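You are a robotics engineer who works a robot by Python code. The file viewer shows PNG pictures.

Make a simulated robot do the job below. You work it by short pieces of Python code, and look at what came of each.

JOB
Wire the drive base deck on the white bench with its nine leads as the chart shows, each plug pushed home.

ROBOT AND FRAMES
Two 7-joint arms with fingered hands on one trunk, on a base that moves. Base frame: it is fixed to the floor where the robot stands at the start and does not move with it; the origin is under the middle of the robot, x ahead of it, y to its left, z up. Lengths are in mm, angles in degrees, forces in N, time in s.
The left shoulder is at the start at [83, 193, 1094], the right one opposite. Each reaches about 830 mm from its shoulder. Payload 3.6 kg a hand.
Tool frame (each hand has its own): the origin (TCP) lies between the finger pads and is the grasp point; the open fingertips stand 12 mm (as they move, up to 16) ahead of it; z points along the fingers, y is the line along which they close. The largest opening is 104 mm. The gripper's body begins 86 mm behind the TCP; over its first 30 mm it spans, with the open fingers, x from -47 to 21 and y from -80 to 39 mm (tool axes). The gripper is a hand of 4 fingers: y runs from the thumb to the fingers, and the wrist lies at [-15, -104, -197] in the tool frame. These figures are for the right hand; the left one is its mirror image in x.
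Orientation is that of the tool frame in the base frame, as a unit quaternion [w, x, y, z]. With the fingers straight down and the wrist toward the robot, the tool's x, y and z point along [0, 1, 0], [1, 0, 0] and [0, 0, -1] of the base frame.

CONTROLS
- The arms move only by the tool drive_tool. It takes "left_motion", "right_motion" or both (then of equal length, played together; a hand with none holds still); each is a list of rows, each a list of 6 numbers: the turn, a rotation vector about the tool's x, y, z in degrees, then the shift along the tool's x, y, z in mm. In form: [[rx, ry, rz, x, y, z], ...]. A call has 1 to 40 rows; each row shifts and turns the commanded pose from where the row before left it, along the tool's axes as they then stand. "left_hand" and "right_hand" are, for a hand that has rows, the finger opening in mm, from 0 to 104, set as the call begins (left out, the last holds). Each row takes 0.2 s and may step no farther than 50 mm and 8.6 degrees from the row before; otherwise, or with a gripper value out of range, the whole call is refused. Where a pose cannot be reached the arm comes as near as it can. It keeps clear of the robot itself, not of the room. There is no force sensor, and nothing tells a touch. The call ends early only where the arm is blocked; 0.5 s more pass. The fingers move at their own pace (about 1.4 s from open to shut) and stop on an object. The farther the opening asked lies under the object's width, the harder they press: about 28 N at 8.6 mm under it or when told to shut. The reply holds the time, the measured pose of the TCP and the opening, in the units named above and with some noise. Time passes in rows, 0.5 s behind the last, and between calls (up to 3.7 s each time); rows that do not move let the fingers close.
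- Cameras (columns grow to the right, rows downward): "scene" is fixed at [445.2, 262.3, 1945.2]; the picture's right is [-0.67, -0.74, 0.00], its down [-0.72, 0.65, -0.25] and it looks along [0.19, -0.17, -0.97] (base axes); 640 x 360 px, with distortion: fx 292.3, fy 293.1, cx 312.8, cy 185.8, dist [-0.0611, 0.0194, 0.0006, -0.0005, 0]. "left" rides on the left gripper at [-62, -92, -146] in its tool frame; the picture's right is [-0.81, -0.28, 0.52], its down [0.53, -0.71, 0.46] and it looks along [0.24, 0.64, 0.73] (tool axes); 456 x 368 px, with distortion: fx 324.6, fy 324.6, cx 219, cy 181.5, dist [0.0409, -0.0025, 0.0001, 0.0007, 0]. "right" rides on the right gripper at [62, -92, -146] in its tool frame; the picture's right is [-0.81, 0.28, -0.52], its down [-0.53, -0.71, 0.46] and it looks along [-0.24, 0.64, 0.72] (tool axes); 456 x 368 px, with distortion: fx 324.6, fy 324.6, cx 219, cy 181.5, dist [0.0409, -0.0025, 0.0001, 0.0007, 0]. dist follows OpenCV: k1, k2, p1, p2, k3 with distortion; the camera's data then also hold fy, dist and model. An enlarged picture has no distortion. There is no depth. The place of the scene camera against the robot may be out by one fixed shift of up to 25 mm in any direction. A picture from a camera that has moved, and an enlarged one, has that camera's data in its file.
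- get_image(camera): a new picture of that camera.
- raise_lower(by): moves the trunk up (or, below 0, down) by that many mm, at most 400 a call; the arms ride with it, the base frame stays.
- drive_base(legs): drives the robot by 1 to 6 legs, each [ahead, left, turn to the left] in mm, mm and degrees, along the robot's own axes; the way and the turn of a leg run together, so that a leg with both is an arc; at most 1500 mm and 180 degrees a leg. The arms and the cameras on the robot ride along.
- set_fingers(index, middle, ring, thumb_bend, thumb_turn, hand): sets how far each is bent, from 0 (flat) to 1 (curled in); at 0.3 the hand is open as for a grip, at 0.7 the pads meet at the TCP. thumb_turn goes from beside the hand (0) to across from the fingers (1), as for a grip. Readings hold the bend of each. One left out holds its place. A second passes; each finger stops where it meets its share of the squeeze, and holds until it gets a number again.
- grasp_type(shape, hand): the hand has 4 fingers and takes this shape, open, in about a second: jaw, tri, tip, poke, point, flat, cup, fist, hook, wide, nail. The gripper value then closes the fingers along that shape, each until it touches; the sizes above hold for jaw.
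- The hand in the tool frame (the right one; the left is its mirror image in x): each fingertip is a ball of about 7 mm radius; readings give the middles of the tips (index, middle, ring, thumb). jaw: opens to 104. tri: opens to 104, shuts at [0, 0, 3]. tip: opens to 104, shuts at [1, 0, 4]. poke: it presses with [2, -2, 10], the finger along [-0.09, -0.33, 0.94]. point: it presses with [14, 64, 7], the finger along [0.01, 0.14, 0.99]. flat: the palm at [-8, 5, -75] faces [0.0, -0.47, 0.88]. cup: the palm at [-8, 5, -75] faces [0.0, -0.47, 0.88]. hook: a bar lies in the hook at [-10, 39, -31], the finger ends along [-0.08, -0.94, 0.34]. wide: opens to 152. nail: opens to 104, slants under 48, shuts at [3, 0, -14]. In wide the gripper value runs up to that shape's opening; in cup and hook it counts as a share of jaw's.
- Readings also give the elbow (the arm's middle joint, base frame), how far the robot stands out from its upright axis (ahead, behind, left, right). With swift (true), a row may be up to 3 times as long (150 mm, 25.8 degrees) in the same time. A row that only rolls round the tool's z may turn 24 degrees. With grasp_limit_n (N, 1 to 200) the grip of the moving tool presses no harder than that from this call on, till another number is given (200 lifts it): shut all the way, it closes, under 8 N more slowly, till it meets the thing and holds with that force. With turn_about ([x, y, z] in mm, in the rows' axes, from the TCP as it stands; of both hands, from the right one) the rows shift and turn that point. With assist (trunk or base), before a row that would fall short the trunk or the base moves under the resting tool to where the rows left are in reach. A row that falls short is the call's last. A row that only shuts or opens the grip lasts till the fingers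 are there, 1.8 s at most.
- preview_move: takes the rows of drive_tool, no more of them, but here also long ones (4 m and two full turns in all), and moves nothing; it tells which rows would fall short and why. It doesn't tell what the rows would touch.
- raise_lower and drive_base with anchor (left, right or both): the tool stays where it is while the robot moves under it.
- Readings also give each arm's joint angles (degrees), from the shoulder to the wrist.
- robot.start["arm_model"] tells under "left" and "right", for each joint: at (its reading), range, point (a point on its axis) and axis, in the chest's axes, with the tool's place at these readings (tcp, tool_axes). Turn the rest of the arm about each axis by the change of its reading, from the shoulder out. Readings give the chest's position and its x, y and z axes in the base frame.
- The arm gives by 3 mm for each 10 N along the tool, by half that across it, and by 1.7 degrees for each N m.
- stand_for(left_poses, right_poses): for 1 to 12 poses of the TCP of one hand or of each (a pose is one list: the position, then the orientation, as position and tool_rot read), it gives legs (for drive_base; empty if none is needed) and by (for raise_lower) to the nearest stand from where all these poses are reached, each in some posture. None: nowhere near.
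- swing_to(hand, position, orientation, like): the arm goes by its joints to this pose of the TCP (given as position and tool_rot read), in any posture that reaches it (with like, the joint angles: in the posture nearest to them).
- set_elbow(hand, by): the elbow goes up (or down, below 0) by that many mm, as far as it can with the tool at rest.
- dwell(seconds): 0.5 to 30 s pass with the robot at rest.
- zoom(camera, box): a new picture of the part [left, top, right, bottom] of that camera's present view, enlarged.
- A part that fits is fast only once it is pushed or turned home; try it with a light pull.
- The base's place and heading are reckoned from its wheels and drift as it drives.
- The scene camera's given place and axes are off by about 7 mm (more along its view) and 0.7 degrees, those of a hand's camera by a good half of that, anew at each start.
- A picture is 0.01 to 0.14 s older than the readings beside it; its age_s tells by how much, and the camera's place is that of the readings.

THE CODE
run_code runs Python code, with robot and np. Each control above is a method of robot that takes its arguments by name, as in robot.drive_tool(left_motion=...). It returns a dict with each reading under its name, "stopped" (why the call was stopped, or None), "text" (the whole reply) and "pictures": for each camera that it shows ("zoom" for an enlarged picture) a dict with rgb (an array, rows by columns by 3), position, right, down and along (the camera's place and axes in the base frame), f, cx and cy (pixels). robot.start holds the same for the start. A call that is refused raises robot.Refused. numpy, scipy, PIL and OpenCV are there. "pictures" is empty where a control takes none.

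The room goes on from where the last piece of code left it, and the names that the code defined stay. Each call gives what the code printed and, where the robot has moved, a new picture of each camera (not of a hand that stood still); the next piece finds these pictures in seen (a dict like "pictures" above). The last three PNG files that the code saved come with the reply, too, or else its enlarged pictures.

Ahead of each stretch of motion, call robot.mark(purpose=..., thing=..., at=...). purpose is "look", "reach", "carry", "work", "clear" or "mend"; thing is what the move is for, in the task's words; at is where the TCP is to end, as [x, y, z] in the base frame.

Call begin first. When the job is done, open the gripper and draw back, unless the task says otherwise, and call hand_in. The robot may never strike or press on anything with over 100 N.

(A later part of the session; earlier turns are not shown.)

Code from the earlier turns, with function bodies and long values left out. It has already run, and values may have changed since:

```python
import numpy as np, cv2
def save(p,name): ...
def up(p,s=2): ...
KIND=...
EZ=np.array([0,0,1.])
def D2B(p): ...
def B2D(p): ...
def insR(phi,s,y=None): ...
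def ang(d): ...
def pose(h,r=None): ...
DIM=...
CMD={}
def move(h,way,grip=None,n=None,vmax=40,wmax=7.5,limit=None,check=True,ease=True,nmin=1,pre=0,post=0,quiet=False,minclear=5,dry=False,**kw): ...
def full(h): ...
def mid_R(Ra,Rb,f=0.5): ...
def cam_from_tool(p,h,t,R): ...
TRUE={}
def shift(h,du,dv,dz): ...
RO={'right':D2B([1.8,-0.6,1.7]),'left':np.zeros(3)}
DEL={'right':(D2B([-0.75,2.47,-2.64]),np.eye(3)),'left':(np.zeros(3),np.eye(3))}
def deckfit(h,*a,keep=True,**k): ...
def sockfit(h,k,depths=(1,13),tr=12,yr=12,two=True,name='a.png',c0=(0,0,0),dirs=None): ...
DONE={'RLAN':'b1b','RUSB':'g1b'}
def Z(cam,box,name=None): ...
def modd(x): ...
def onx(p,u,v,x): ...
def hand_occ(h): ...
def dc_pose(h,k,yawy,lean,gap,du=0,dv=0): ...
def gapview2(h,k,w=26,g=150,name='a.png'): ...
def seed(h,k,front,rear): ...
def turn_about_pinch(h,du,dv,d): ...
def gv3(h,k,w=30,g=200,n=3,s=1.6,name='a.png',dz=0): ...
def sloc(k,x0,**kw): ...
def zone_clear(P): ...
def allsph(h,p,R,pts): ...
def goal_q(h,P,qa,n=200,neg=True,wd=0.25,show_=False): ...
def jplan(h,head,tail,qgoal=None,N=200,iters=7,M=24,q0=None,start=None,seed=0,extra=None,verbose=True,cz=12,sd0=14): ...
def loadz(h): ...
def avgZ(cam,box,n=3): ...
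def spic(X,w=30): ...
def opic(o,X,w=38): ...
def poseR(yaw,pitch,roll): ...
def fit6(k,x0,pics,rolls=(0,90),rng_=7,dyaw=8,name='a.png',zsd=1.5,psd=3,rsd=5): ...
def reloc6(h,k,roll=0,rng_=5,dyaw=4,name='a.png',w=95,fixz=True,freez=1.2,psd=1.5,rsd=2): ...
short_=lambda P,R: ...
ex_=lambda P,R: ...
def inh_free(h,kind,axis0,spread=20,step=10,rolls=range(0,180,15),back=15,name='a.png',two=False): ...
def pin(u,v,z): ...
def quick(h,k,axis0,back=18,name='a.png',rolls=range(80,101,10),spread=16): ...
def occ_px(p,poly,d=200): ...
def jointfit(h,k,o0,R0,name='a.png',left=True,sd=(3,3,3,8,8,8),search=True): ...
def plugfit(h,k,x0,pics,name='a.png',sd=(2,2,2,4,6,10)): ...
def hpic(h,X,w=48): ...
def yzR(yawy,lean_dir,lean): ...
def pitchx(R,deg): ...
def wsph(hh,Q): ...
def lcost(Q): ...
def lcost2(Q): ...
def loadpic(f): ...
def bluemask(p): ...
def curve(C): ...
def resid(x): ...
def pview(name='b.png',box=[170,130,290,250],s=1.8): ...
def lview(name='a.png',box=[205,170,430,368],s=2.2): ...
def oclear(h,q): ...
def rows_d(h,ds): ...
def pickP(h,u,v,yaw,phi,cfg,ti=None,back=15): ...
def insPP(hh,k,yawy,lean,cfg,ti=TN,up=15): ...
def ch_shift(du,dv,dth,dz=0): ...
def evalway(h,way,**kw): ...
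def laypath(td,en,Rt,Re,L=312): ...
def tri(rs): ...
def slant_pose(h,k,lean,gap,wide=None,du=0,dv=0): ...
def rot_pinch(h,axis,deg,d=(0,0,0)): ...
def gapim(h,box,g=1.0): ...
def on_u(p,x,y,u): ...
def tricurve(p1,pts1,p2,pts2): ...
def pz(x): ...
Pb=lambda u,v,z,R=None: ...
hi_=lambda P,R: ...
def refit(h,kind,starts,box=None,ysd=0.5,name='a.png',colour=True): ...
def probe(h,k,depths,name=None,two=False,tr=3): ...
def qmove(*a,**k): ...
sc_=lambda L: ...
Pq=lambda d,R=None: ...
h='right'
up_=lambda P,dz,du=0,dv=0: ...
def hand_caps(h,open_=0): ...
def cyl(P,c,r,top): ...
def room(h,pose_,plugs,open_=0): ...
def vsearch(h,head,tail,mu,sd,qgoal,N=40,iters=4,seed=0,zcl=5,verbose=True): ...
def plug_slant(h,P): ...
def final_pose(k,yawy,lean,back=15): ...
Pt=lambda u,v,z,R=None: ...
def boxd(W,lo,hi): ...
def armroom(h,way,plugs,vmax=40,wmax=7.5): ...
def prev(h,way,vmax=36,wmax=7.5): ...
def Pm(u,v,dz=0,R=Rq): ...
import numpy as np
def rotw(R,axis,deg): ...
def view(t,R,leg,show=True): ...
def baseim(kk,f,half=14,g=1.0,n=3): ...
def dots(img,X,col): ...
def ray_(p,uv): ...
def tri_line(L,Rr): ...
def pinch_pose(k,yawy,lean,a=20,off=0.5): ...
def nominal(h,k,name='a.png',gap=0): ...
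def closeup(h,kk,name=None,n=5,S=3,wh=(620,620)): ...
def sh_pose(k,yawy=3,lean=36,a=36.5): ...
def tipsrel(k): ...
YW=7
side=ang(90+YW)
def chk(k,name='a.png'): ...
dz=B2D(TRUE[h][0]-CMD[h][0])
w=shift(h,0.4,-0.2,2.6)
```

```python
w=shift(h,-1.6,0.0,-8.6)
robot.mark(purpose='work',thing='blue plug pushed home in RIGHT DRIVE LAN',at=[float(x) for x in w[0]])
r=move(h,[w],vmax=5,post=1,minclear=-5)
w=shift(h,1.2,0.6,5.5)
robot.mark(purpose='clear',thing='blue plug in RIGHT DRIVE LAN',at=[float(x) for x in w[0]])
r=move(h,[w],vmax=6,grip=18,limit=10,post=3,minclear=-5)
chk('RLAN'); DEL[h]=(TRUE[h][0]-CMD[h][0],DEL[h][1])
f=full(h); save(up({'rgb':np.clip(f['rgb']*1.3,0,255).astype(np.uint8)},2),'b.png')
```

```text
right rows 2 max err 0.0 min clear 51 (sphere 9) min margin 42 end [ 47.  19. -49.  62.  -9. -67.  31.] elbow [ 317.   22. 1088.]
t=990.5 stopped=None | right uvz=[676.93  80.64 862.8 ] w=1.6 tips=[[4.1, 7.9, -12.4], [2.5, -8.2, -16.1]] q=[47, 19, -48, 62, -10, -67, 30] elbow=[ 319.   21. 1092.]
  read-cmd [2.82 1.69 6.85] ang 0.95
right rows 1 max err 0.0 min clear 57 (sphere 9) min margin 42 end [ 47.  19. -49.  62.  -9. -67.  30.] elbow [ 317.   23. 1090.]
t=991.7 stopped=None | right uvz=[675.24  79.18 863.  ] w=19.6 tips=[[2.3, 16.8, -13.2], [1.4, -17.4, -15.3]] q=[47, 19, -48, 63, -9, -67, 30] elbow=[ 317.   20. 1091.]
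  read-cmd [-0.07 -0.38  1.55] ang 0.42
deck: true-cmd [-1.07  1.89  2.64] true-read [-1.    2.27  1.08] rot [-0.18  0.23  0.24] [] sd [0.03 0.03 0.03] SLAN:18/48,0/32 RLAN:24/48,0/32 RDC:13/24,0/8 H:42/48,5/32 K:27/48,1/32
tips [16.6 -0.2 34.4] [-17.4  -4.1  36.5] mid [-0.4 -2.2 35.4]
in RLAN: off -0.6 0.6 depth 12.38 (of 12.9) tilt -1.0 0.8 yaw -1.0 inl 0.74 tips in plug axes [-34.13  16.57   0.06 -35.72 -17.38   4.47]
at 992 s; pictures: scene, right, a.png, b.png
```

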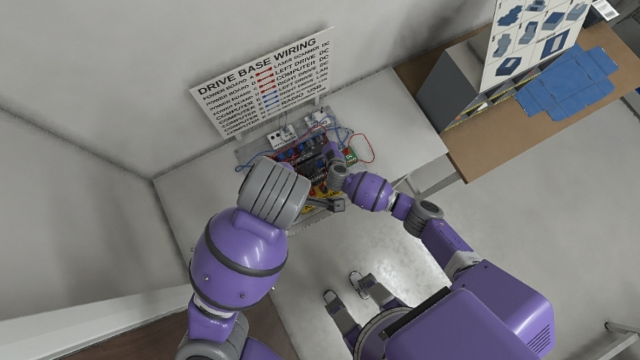

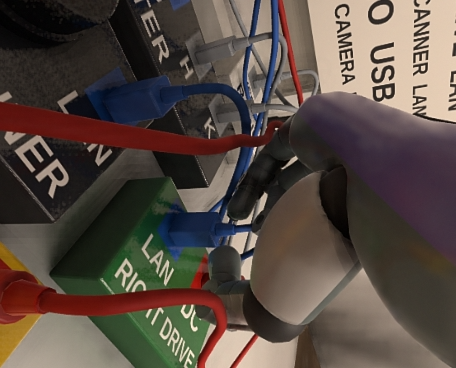

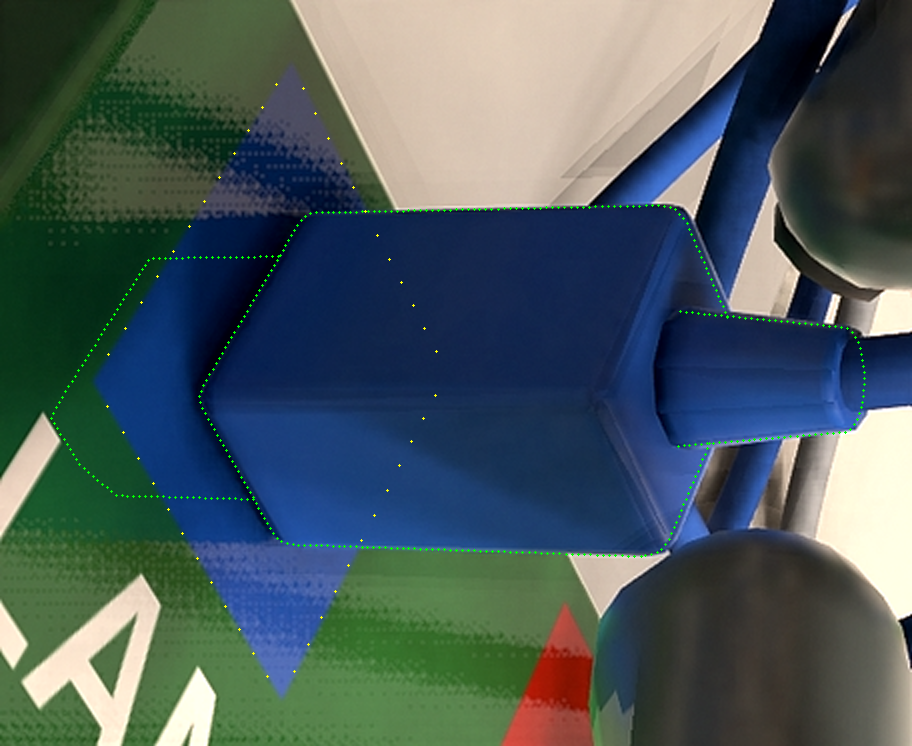

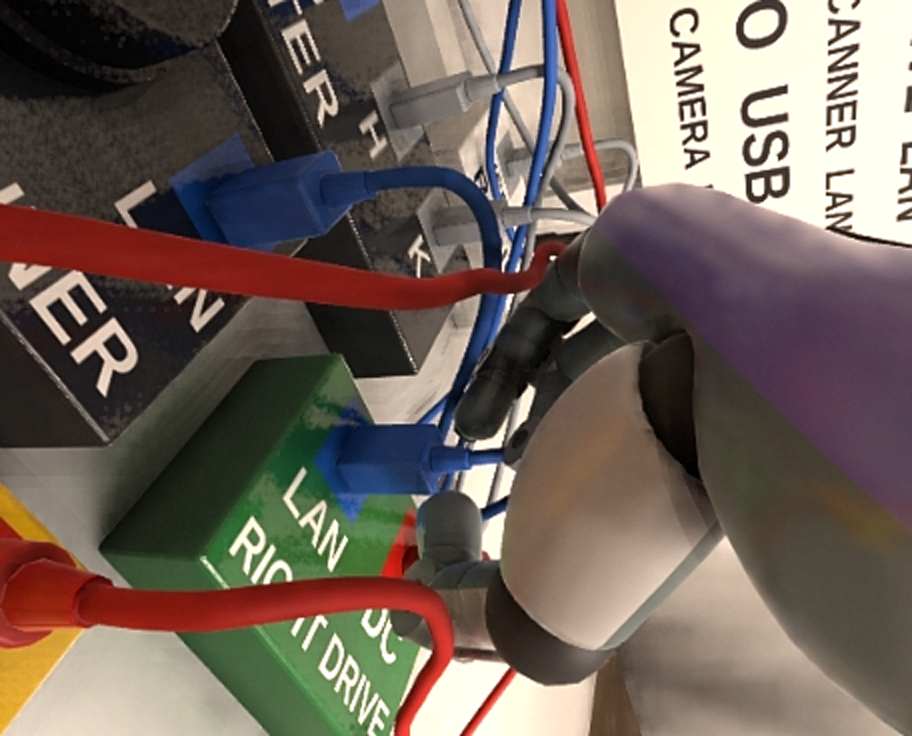

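```python
DONE['RLAN']='b1b (re-pressed flush)'; k='SLAN'
DEL[h]=(D2B([-0.7,2.8,3.0]),DEL[h][1]); c0=CMD[h]
PS=sh_pose('SLAN',YW,36,a=36.8)
way=[(c0[0]+side*6+EZ*22,c0[1]),(c0[0]+side*16+EZ*66,c0[1]),(PS[0]+side*5+EZ*72,PS[1]),(PS[0]+side*24+EZ*45,PS[1])]
tail=[(PS[0]+side*20+EZ*20,PS[1]),(PS[0]+side*7+EZ*5,PS[1]),PS]
print(room(h,PS,['SDC','A','B','C']),room(h,tail[0],['SDC','A','B','C']))
print(evalway(h,way+tail),prev(h,way+tail))
robot.mark(purpose='mend',thing='blue plug in LASER SCANNER LAN, 1 mm proud',at=[float(x) for x in PS[0]])
r=move(h,way,vmax=26,limit=200,minclear=-5)
deckfit(h,main='SLAN',init=(pose(h)[0]+RO[h],pose(h)[1]),show=None,search=4,keep=True); tipsrel('SLAN')
f=full(h); save(up({'rgb':np.clip(f['rgb']*1.3,0,255).astype(np.uint8)},2),'b.png')
```

```text
{'dome': (27, 0), 'face': (29, 0), 'SDC': (69, 13), 'SDC~': (52, 13), 'A': (52, 16), 'A~': (26, 16), 'B': (59, 16), 'B~': (36, 16), 'C': (39, 6), 'C~': (25, 6)} {'dome': (26, 0), 'face': (49, 0), 'SDC': (70, 2), 'SDC~': (52, 13), 'A': (72, 16), 'A~': (46, 16), 'B': (61, 6), 'B~': (43, 6), 'C': (40, 4), 'C~': (33, 6)}
{'n': 7, 'err': np.float64(0.0), 'clear': 33, 'marg': 30, 'q6': 69, 'oc': 233, 'cam': 0, 'dq': 7, 'end': array([ 53.,   8., -54.,  51., -11., -69.,  34.])} every row is in reach
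right rows 8 max err 0.0 min clear 70 (sphere 9) min margin 31 end [ 54.   8. -53.  59. -10. -77.  31.] elbow [ 341.   84. 1109.]
t=993.6 stopped=None | right uvz=[676.92 180.76 909.3 ] w=18.2 tips=[[3.0, 16.1, -13.5], [1.8, -16.2, -14.8]] q=[53, 8, -52, 60, -11, -77, 31] elbow=[ 340.   87. 1106.]
  read-cmd [-0.57  1.62  1.31] ang 0.37
deck: true-cmd [-1.02  3.93  2.86] true-read [-0.45  2.31  1.56] rot [0.01 0.31 0.13] [] sd [0.03 0.03 0.04] SDC:22/44,0/24 SLAN:24/48,0/32 RLAN:31/48,0/32 RDC:16/39,0/24 E:29/48,0/32 F:21/48,3/32 G:27/48,5/32 H:38/48,1/32 K:26/48,0/32
tips [13.1 27.  80.9] [-18.9  22.8  82.7] mid [-2.9 24.9 81.8]
at 994 s; pictures: scene, right, b.png
```

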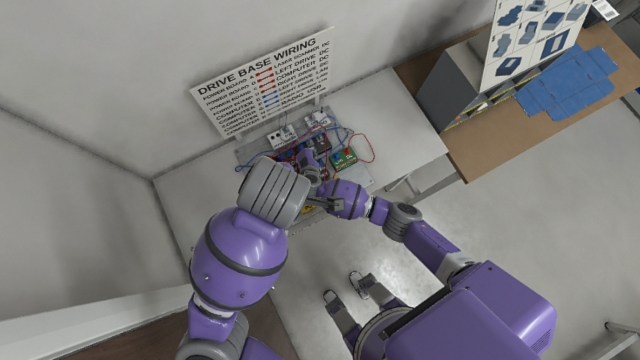

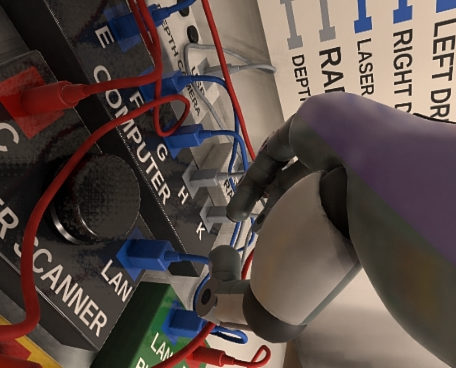

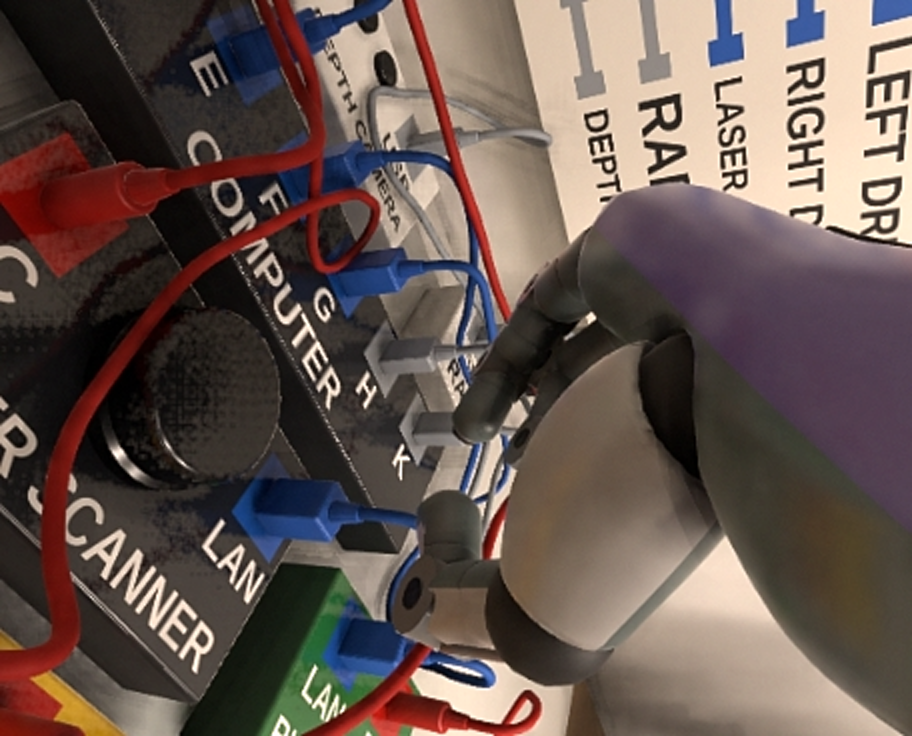

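```python
DEL[h]=(DEL[h][0]+D2B([0,-0.3,0.6]),DEL[h][1])
PS=sh_pose('SLAN',YW,36,a=36.6)
r=move(h,[(PS[0]+side*18+EZ*20,PS[1]),(PS[0]+side*6+EZ*5,PS[1]),PS],vmax=14,grip=12,limit=6,post=1,minclear=-5)
deckfit(h,main='SLAN',show=None,search=3,keep=True); m_=tipsrel('SLAN')
nominal(h,'SLAN'); f=full(h); save(up({'rgb':np.clip(f['rgb']*1.3,0,255).astype(np.uint8)},2),'b.png')
```

```text
right rows 6 max err 0.0 min clear 32 (sphere 9) min margin 30 end [ 53.   8. -55.  51. -10. -69.  35.] elbow [ 337.   82. 1104.]
t=995.3 stopped=None | right uvz=[679.44 154.78 864.  ] w=12.1 tips=[[3.2, 12.5, -13.9], [1.8, -13.9, -14.5]] q=[51, 8, -52, 53, -13, -69, 34] elbow=[ 334.   84. 1097.]
  read-cmd [-1.3   0.29  1.67] ang 0.25
deck: true-cmd [-1.95  3.06  3.18] true-read [-0.65  2.77  1.51] rot [-0.06 -0.07  0.28] [] sd [0.04 0.04 0.04] SDC:24/33,0/24 SLAN:24/48,0/32 RDC:22/40,0/24 F:25/48,2/32 G:34/48,1/32 H:39/48,4/32 DUSB:26/48,3/32
tips [11.8  1.4 35.8] [-14.3  -2.7  37.1] mid [-1.3 -0.6 36.4]
at 995 s; pictures: scene, right, a.png, b.png
```

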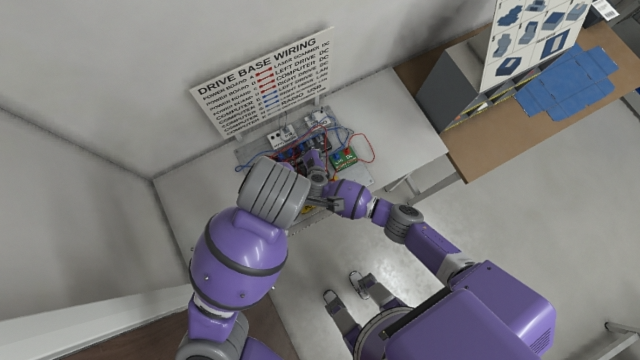

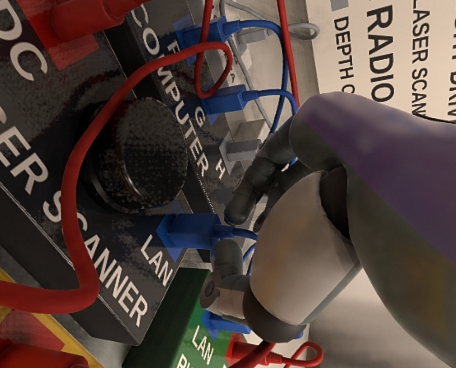

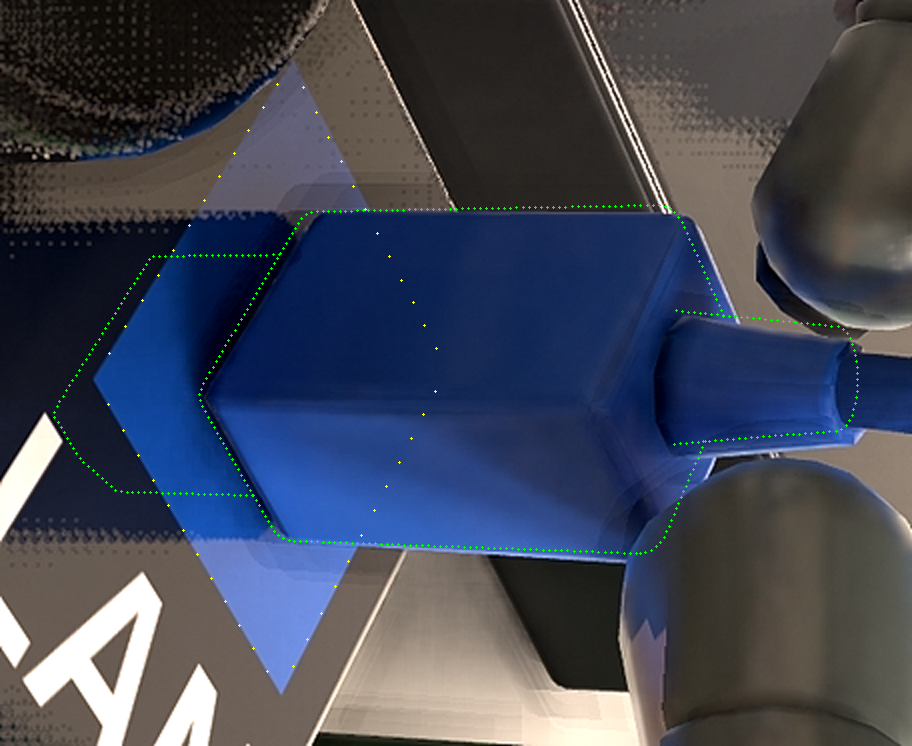

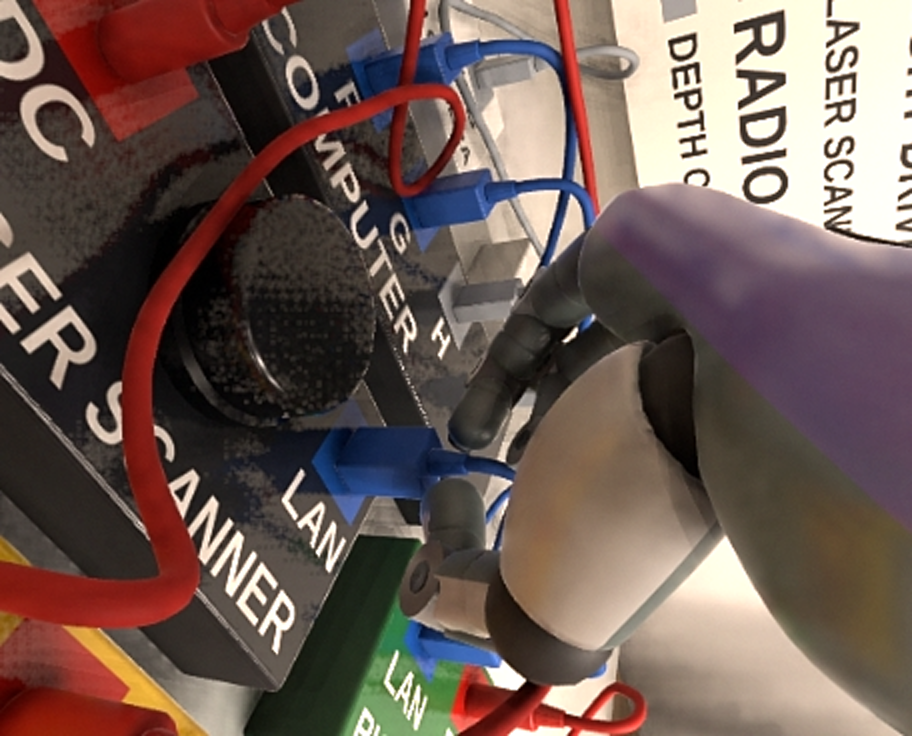

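```python
w=shift(h,0.0,0.2,-8.5)
robot.mark(purpose='work',thing='blue plug pushed home in LASER SCANNER LAN',at=[float(x) for x in w[0]])
r=move(h,[w],vmax=3.5,grip=0,limit=20,pre=3,post=1,minclear=-5)
chk('SLAN');
```

```text
right rows 4 max err 0.0 min clear 24 (sphere 9) min margin 30 end [ 52.   7. -54.  49. -12. -67.  35.] elbow [ 335.   88. 1103.]
t=997.7 stopped=None | right uvz=[681.49 155.61 862.  ] w=3.7 tips=[[4.2, 7.9, -14.2], [2.1, -9.0, -16.4]] q=[52, 8, -52, 51, -13, -68, 34] elbow=[ 333.   86. 1100.]
  read-cmd [0.75 0.93 8.17] ang 0.93
deck: true-cmd [0.32 2.65 9.91] true-read [-0.44  1.72  1.74] rot [-0.07  0.23  0.21] [] sd [0.03 0.03 0.03] SDC:24/33,0/24 SLAN:24/48,0/32 RLAN:22/30,0/23 RDC:20/35,0/24 F:20/48,1/32 G:32/48,3/32 H:39/48,3/32 DUSB:25/48,1/32
tips [ 9.2  1.6 33.8] [-7.5 -1.  36.6] mid [ 0.9  0.3 35.2]
in SLAN: off -0.4 0.7 depth 12.51 (of 12.9) tilt -0.3 -0.8 yaw -0.1 inl 0.86 tips in plug axes [-33.45   9.48  -0.45 -36.12  -7.28   2.16]
at 998 s; pictures: scene, right, a.png
```

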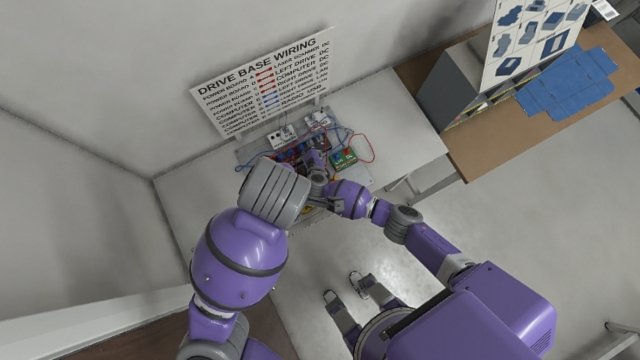

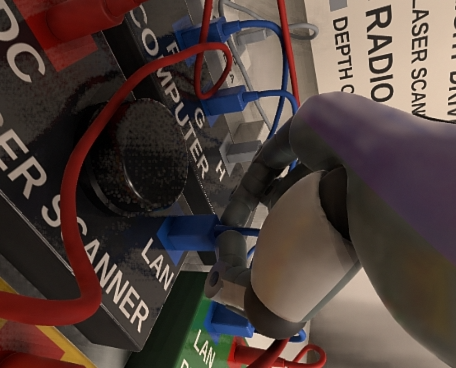

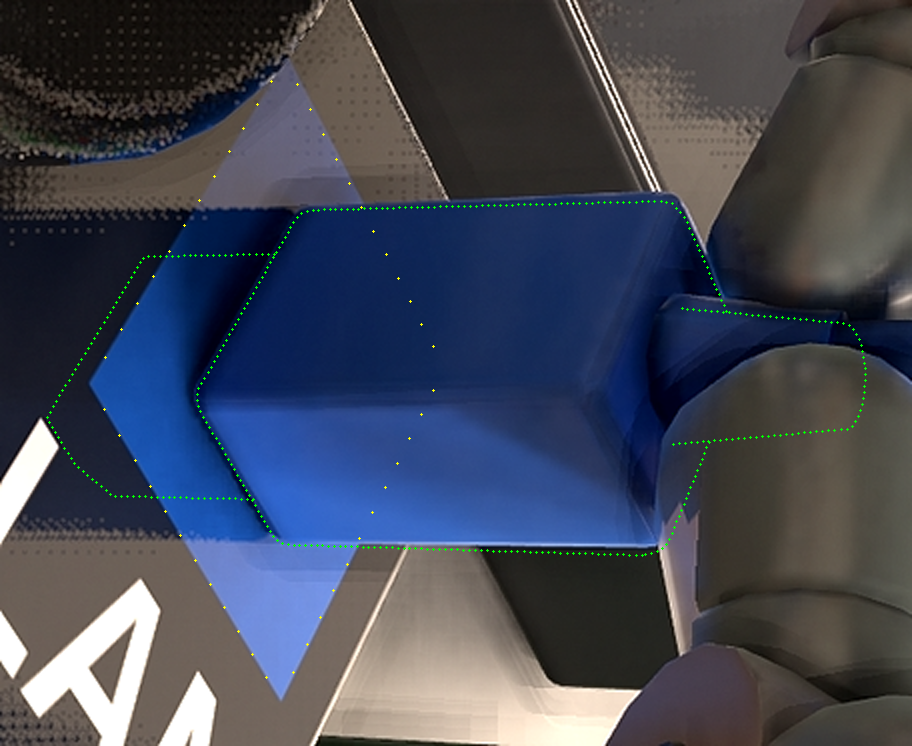

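```python
w=shift(h,1.6,0.0,10.2)
robot.mark(purpose='work',thing='light pull on the blue plug in LASER SCANNER LAN',at=[float(x) for x in w[0]])
r=move(h,[w],vmax=4,post=2,minclear=-5)
chk('SLAN');
```

```text
right rows 4 max err 0.0 min clear 26 (sphere 9) min margin 30 end [ 53.   8. -53.  50. -11. -68.  34.] elbow [ 336.   84. 1105.]
t=999.4 stopped=None | right uvz=[683.9  155.09 864.6 ] w=0.3 tips=[[4.1, 6.8, -13.2], [2.1, -9.0, -16.4]] q=[52, 8, -51, 52, -13, -68, 34] elbow=[ 338.   84. 1099.]
  read-cmd [1.56 0.41 0.57] ang 0.42
deck: true-cmd [0.25 1.96 2.24] true-read [-1.31  1.55  1.67] rot [0.02 0.18 0.22] [] sd [0.03 0.04 0.04] SDC:23/33,0/24 SLAN:24/48,0/32 RLAN:24/32,0/26 RDC:19/35,0/24 F:25/48,3/32 G:34/48,1/32 H:38/48,2/32 DUSB:27/48,0/32
tips [ 9.8  0.1 35.5] [-5.9 -1.6 39.2] mid [ 2.  -0.8 37.3]
in SLAN: off -0.4 0.7 depth 12.10 (of 12.9) tilt -1.3 -0.7 yaw 0.6 inl 0.79 tips in plug axes [-34.88   9.42   1.09 -38.19  -6.4    2.72]
at 999 s; pictures: scene, right, a.png
```

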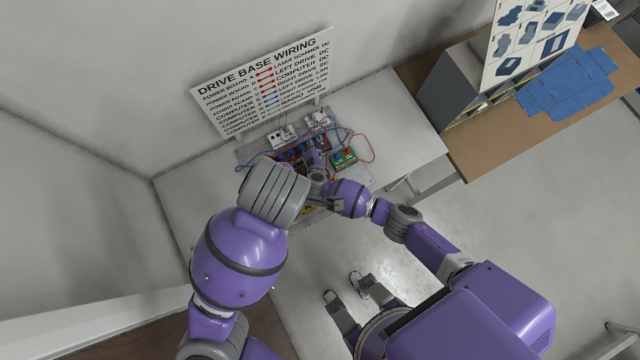

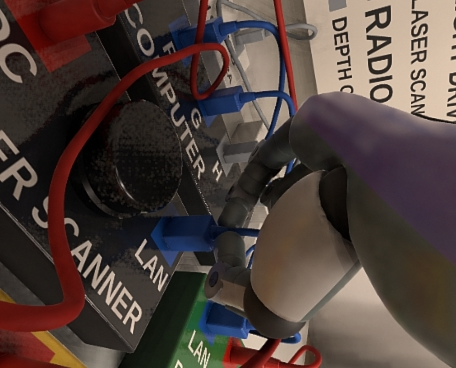

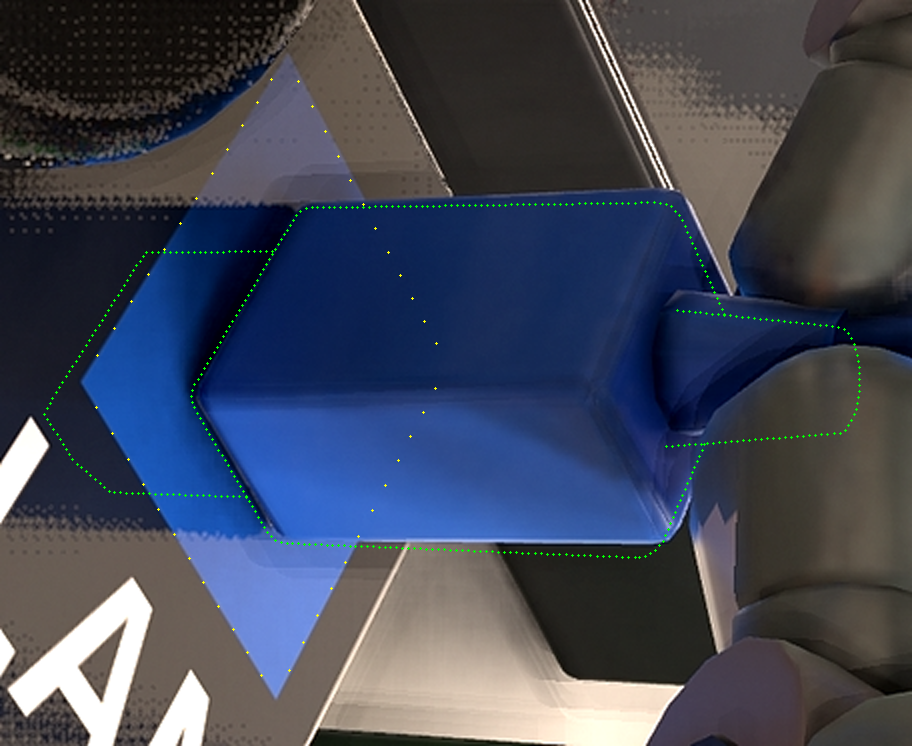

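```python
w=shift(h,-2.2,0.3,-9.3)
robot.mark(purpose='work',thing='blue plug pushed home in LASER SCANNER LAN',at=[float(x) for x in w[0]])
r=move(h,[w],vmax=5,post=1,minclear=-5)
w=shift(h,1.0,0.8,6.0)
robot.mark(purpose='clear',thing='blue plug in LASER SCANNER LAN',at=[float(x) for x in w[0]])
r=move(h,[w],vmax=6,grip=18,limit=10,post=3,minclear=-5)
chk('SLAN'); DEL[h]=(TRUE[h][0]-CMD[h][0],DEL[h][1])
f=full(h); save(up({'rgb':np.clip(f['rgb']*1.3,0,255).astype(np.uint8)},2),'b.png')
```

```text
right rows 2 max err 0.0 min clear 25 (sphere 9) min margin 30 end [ 52.   7. -53.  50. -12. -67.  35.] elbow [ 334.   87. 1101.]
t=1000.3 stopped=None | right uvz=[682.99 156.2  864.2 ] w=1.1 tips=[[4.1, 6.8, -13.2], [2.1, -9.0, -16.4]] q=[52, 7, -51, 51, -13, -68, 34] elbow=[ 331.   86. 1100.]
  read-cmd [2.85 1.22 9.47] ang 0.87
right rows 2 max err 0.0 min clear 28 (sphere 9) min margin 30 end [ 52.   7. -52.  50. -12. -68.  34.] elbow [ 334.   88. 1102.]
t=1001.4 stopped=None | right uvz=[680.42 156.58 861.8 ] w=20.3 tips=[[3.2, 17.8, -14.6], [2.4, -17.1, -14.6]] q=[52, 8, -51, 52, -13, -68, 34] elbow=[ 332.   87. 1098.]
  read-cmd [-0.72  0.79  1.07] ang 0.51
deck: true-cmd [-1.04  2.64  2.67] true-read [-0.32  1.85  1.6 ] rot [-0.    0.32  0.29] [] sd [0.04 0.04 0.04] SDC:24/33,0/24 SLAN:23/48,0/32 RDC:21/36,0/24 F:30/48,1/32 G:34/48,4/32 H:38/48,2/32 DUSB:27/48,4/32
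tips [18.3  3.4 34.3] [-16.3  -1.7  34.7] mid [ 1.   0.8 34.5]
in SLAN: off -0.4 0.7 depth 12.23 (of 12.9) tilt -1.6 -0.1 yaw 0.5 inl 0.75 tips in plug axes [-34.13  17.74  -2.49 -33.52 -16.83   2.3 ]
at 1002 s; pictures: scene, right, a.png, b.png
```

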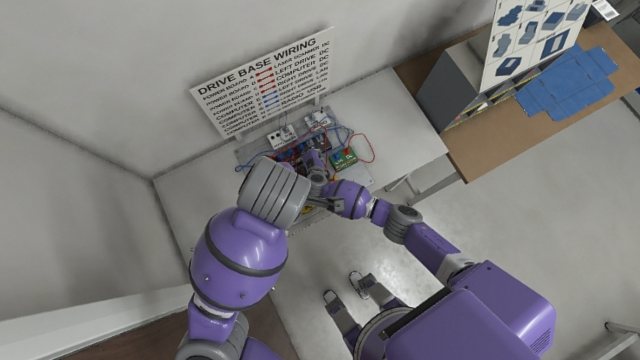

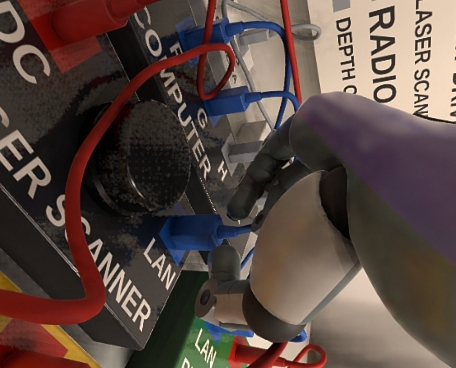

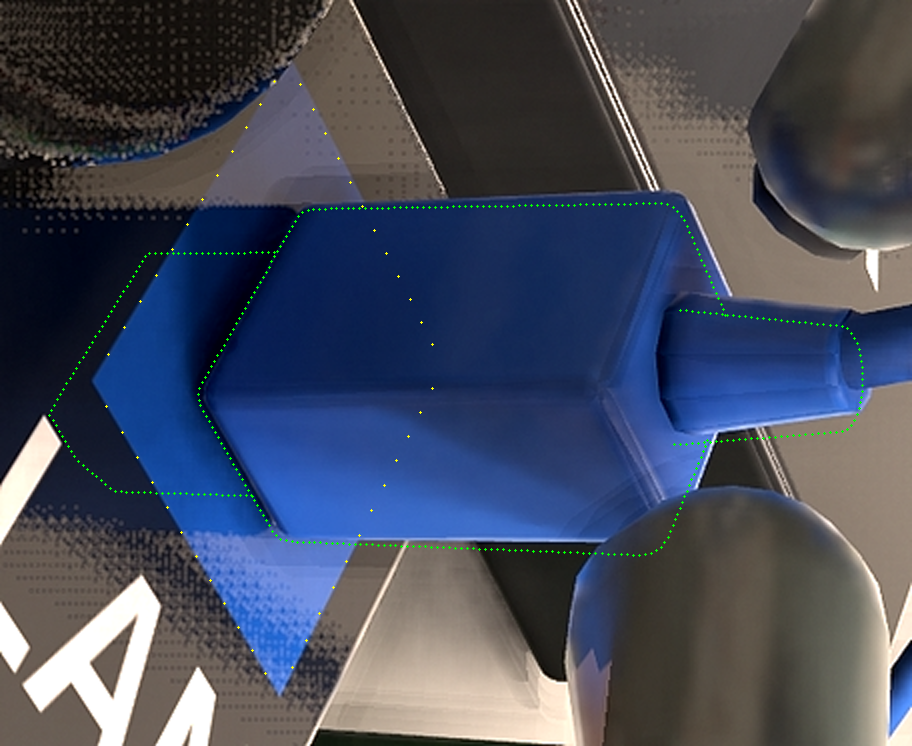

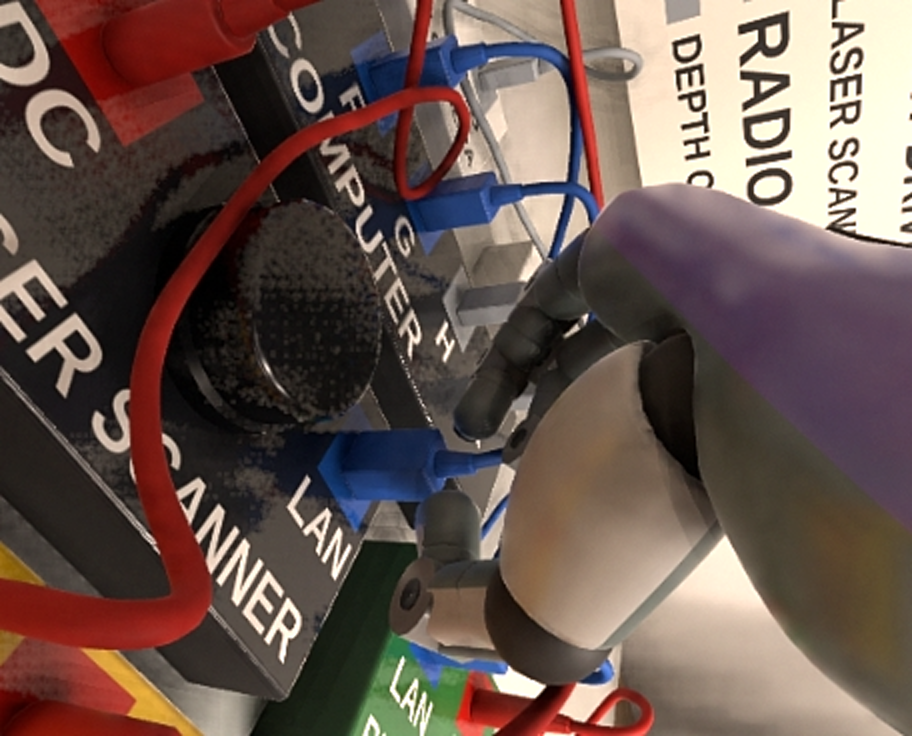

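```python
DONE['SLAN']='b2a (re-pressed flush)'; res=[]
wgt={kk:2 for kk in ('B','C','SLAN','RLAN','LDC','LLAN')}; wgt.update(A=1,D=1,SDC=1,RDC=1,E=1,F=1,CDC=1)
for yawy in (36,40,44,48,52):
  for lean in (59,):
    Rn=insR(lean,1,ang(yawy))
    for u_ in (470,490,510):
      for v_ in range(150,251,10):
        tn=D2B([u_,v_,972]); o=view(tn,Rn,[0,0],False)
        bad=[kk for kk,x in o.items() if x[4] or not(16<x[1]<345 and 14<x[0]<200)]
        res.append((round(sum(wgt.get(b,.3) for b in bad)+o['SDC'][2]/200,2),yawy,lean,u_,v_,bad))
for x in sorted(res)[:6]: print(x)
_,yawy,lean,u_,v_,_b=sorted(res)[0]; Rn=insR(lean,1,ang(yawy)); tn=D2B([u_,v_,972]); c0=CMD[h]
wayf=[(c0[0]+side*10+EZ*22,c0[1]),(c0[0]+side*18+EZ*70,c0[1]),(D2B([620,(v_+180)/2,972]),mid_R(c0[1],Rn,.35)),(tn,Rn)]
print(evalway(h,wayf),prev(h,wayf)); print(armroom(h,wayf,['A','B','C','D','SDC']))
```

```text
(3.53, 52, 59, 510, 200, ['E', 'H', 'RUSB'])
(3.54, 52, 59, 510, 190, ['E', 'H', 'RUSB'])
(3.6, 48, 59, 490, 200, ['E', 'H', 'RUSB'])
(3.6, 48, 59, 490, 210, ['E', 'H', 'RUSB'])
(3.62, 52, 59, 490, 190, ['E', 'H', 'RUSB'])
(3.62, 52, 59, 490, 200, ['E', 'H', 'RUSB'])
{'n': 10, 'err': np.float64(0.0), 'clear': 49, 'marg': 22, 'q6': 72, 'oc': 200, 'cam': 0, 'dq': 14, 'end': array([ 37.,  36., -72., 122., -26., -82.,  10.])} every row is in reach
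{'A': (73, 26), 'B': (71, 40), 'C': (44, 31), 'D': (41, 32), 'SDC': (69, 40)}
at 1002 s; pictures: scene
```

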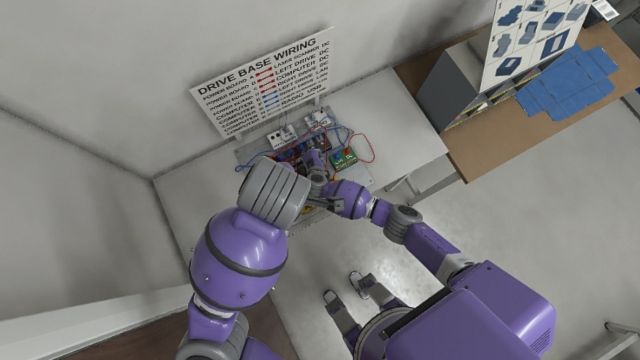

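```python
robot.mark(purpose='clear',thing='wired deck',at=[float(x) for x in tn])
r=move(h,wayf[:2],vmax=22,limit=200,minclear=-5)
f=full(h); save(up({'rgb':np.clip(f['rgb']*1.3,0,255).astype(np.uint8)},2),'b.png')
deckfit(h,main='SLAN',init=(pose(h)[0]+RO[h],pose(h)[1]),show=None,search=4,keep=True); T0=TRUE[h]
ims=[cv2.resize(nominal(h,kk,None),None,fx=.5,fy=.5,interpolation=cv2.INTER_AREA) for kk in ('E','F','G','H','K','SLAN')]
save(np.concatenate([np.concatenate(ims[:3],1),np.concatenate(ims[3:],1)],0),'a.png')
```

```text
right rows 5 max err 0.0 min clear 39 (sphere 9) min margin 31 end [ 54.  10. -52.  64.  -8. -80.  29.] elbow [ 344.   74. 1112.]
t=1003.5 stopped=None | right uvz=[679.95 172.97 930.  ] w=18.4 tips=[[3.6, 16.0, -13.9], [3.2, -16.6, -15.1]] q=[54, 10, -51, 64, -9, -80, 29] elbow=[ 339.   76. 1112.]
  read-cmd [ 1.   -0.68 -0.73] ang 0.22
deck: true-cmd [-0.53  1.85  0.74] true-read [-1.53  2.54  1.47] rot [-0.05  0.14  0.35] [] sd [0.02 0.03 0.03] SLAN:24/48,0/32 RLAN:20/48,0/32 RDC:34/47,0/24 E:26/48,0/32 F:12/48,0/32 G:24/48,0/32 H:39/48,1/32 K:25/48,1/32
at 1004 s; pictures: scene, right, b.png, a.png
```

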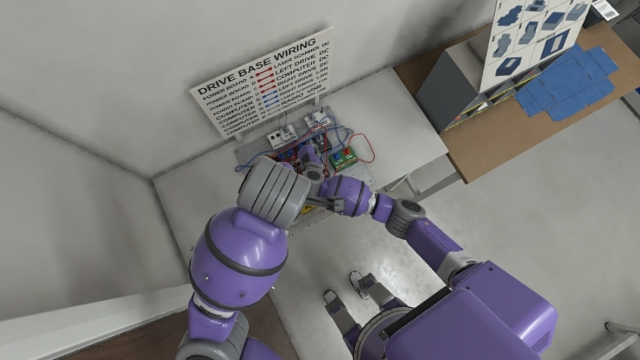

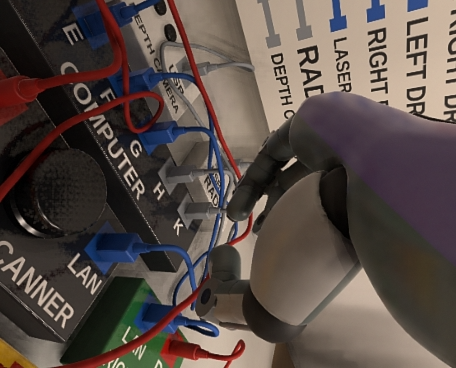

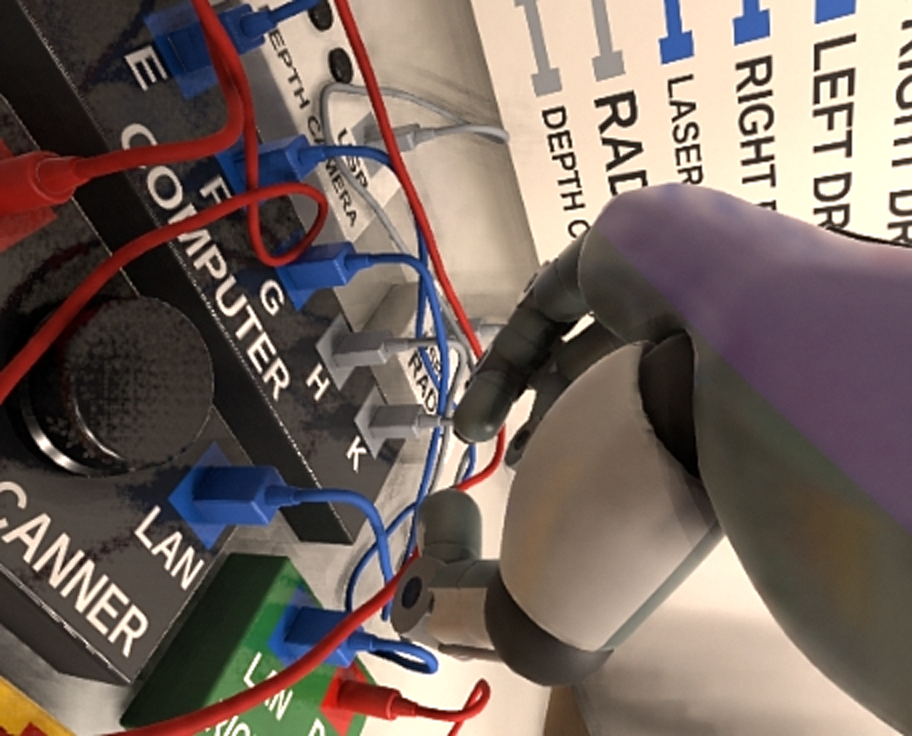

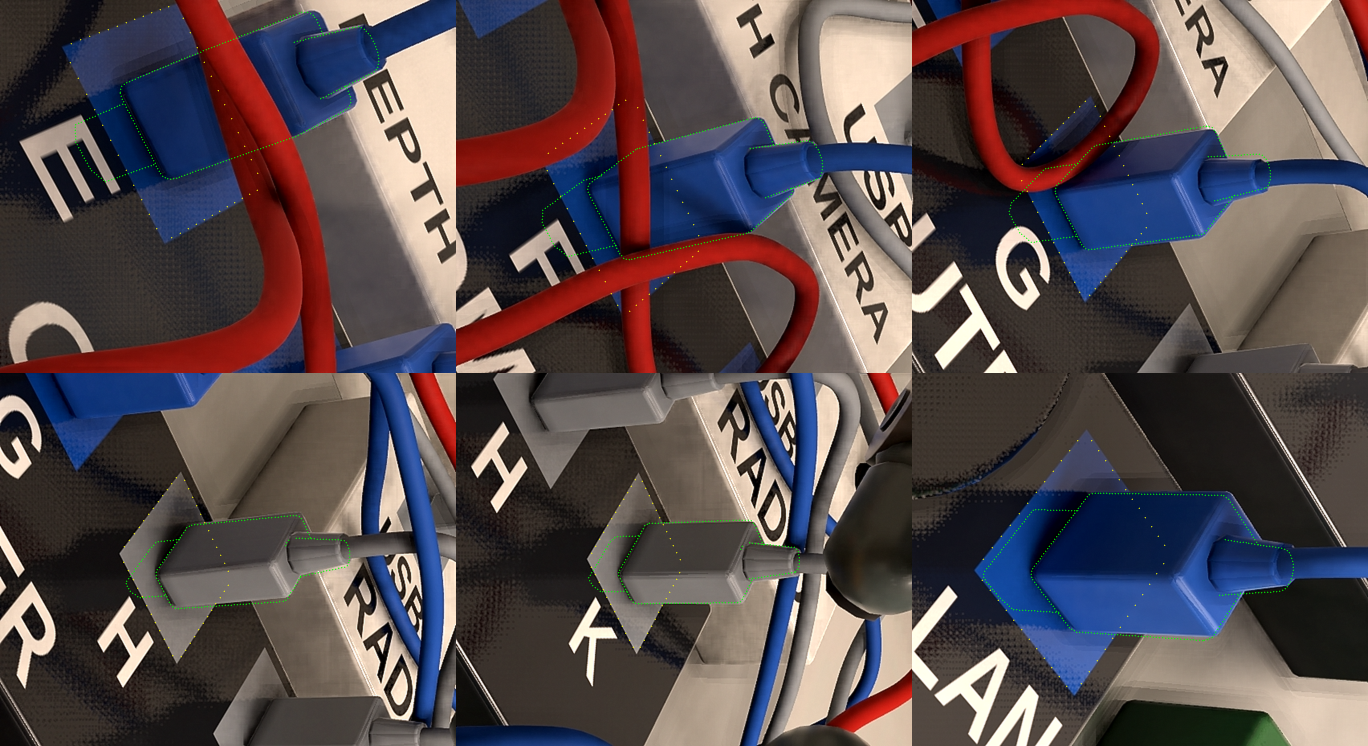

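```python
deckfit(h,main='E',init=T0,show=None,search=0,keep=False); sockfit(h,'E',depths=(10.5,13.5),tr=3,yr=0,two=False,name=None); closeup(h,'E','c.png',S=2,wh=(520,600),n=2)
r=move(h,wayf[2:],grip=104,limit=200,vmax=32)
KS=['A','B','C','D','SDC','SLAN','RLAN','RDC','LLAN','LDC']
deckfit(h,main='C',keys=KS,init=(pose(h)[0]+RO[h],pose(h)[1]),show=None,search=5,keep=True,maxd=520); T0=TRUE[h]
f=cam_from_tool(full(h),h,*T0)
ims=[baseim(kk,f,half=13,n=2) for kk in ('LDC','LLAN','SLAN','RLAN','E','F','G','K','DUSB')]
save(np.concatenate([np.concatenate(ims[i:i+3],1) for i in (0,3,6)],0),'a.png')
ims=[baseim(kk,f,half=13,n=1) for kk in ('A','B','C','D','SDC','RDC','CDC','H','RUSB')]
save(np.concatenate([np.concatenate(ims[i:i+3],1) for i in (0,3,6)],0),'b.png')
```

```text
deck: true-cmd [-0.51  1.88  0.75] true-read [-1.51  2.56  1.47] rot [-0.    0.01 -0.01] [] sd [0.04 0.02 0.04] SLAN:24/48,1/32 RLAN:21/48,0/32 RDC:34/47,0/24 E:24/48,0/32 F:12/48,0/32 G:23/48,1/32 H:39/48,2/32 K:25/48,1/32
in E: off 0.4 -0.0 depth 12.14 (of 12.9) tilt -0.3 -0.1 yaw -1.3 inl 0.56 tips in plug axes [-100.16  -78.74  103.77 -101.15 -111.04  108.25]
right rows 9 max err 0.0 min clear 110 (sphere 9) min margin 22 end [ 37.  36. -72. 122. -26. -82.  10.] elbow [ 261.  -67. 1083.]
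t=1006.3 stopped=None | right uvz=[506.45 200.33 972.1 ] w=99.9 tips=[[-0.7, 54.7, 3.6], [0.2, -59.3, 2.8]] q=[39, 37, -74, 123, -25, -83, 12] elbow=[ 265.  -68. 1087.]
  read-cmd [-3.55  0.33  0.1 ] ang 0.31
deck: true-cmd [-3.98  1.78  1.51] true-read [-0.43  1.45  1.41] rot [-0.05  0.13  0.16] [] sd [0.05 0.02 0.03] A:30/48,0/24 B:30/48,0/24 C:31/48,0/24 D:30/48,0/24 SDC:30/48,0/24 SLAN:31/48,1/32 RLAN:39/48,1/32 RDC:38/48,0/24 LLAN:39/48,2/32 LDC:42/48,0/24
at 1006 s; pictures: scene, right, c.png, a.png, b.png
```

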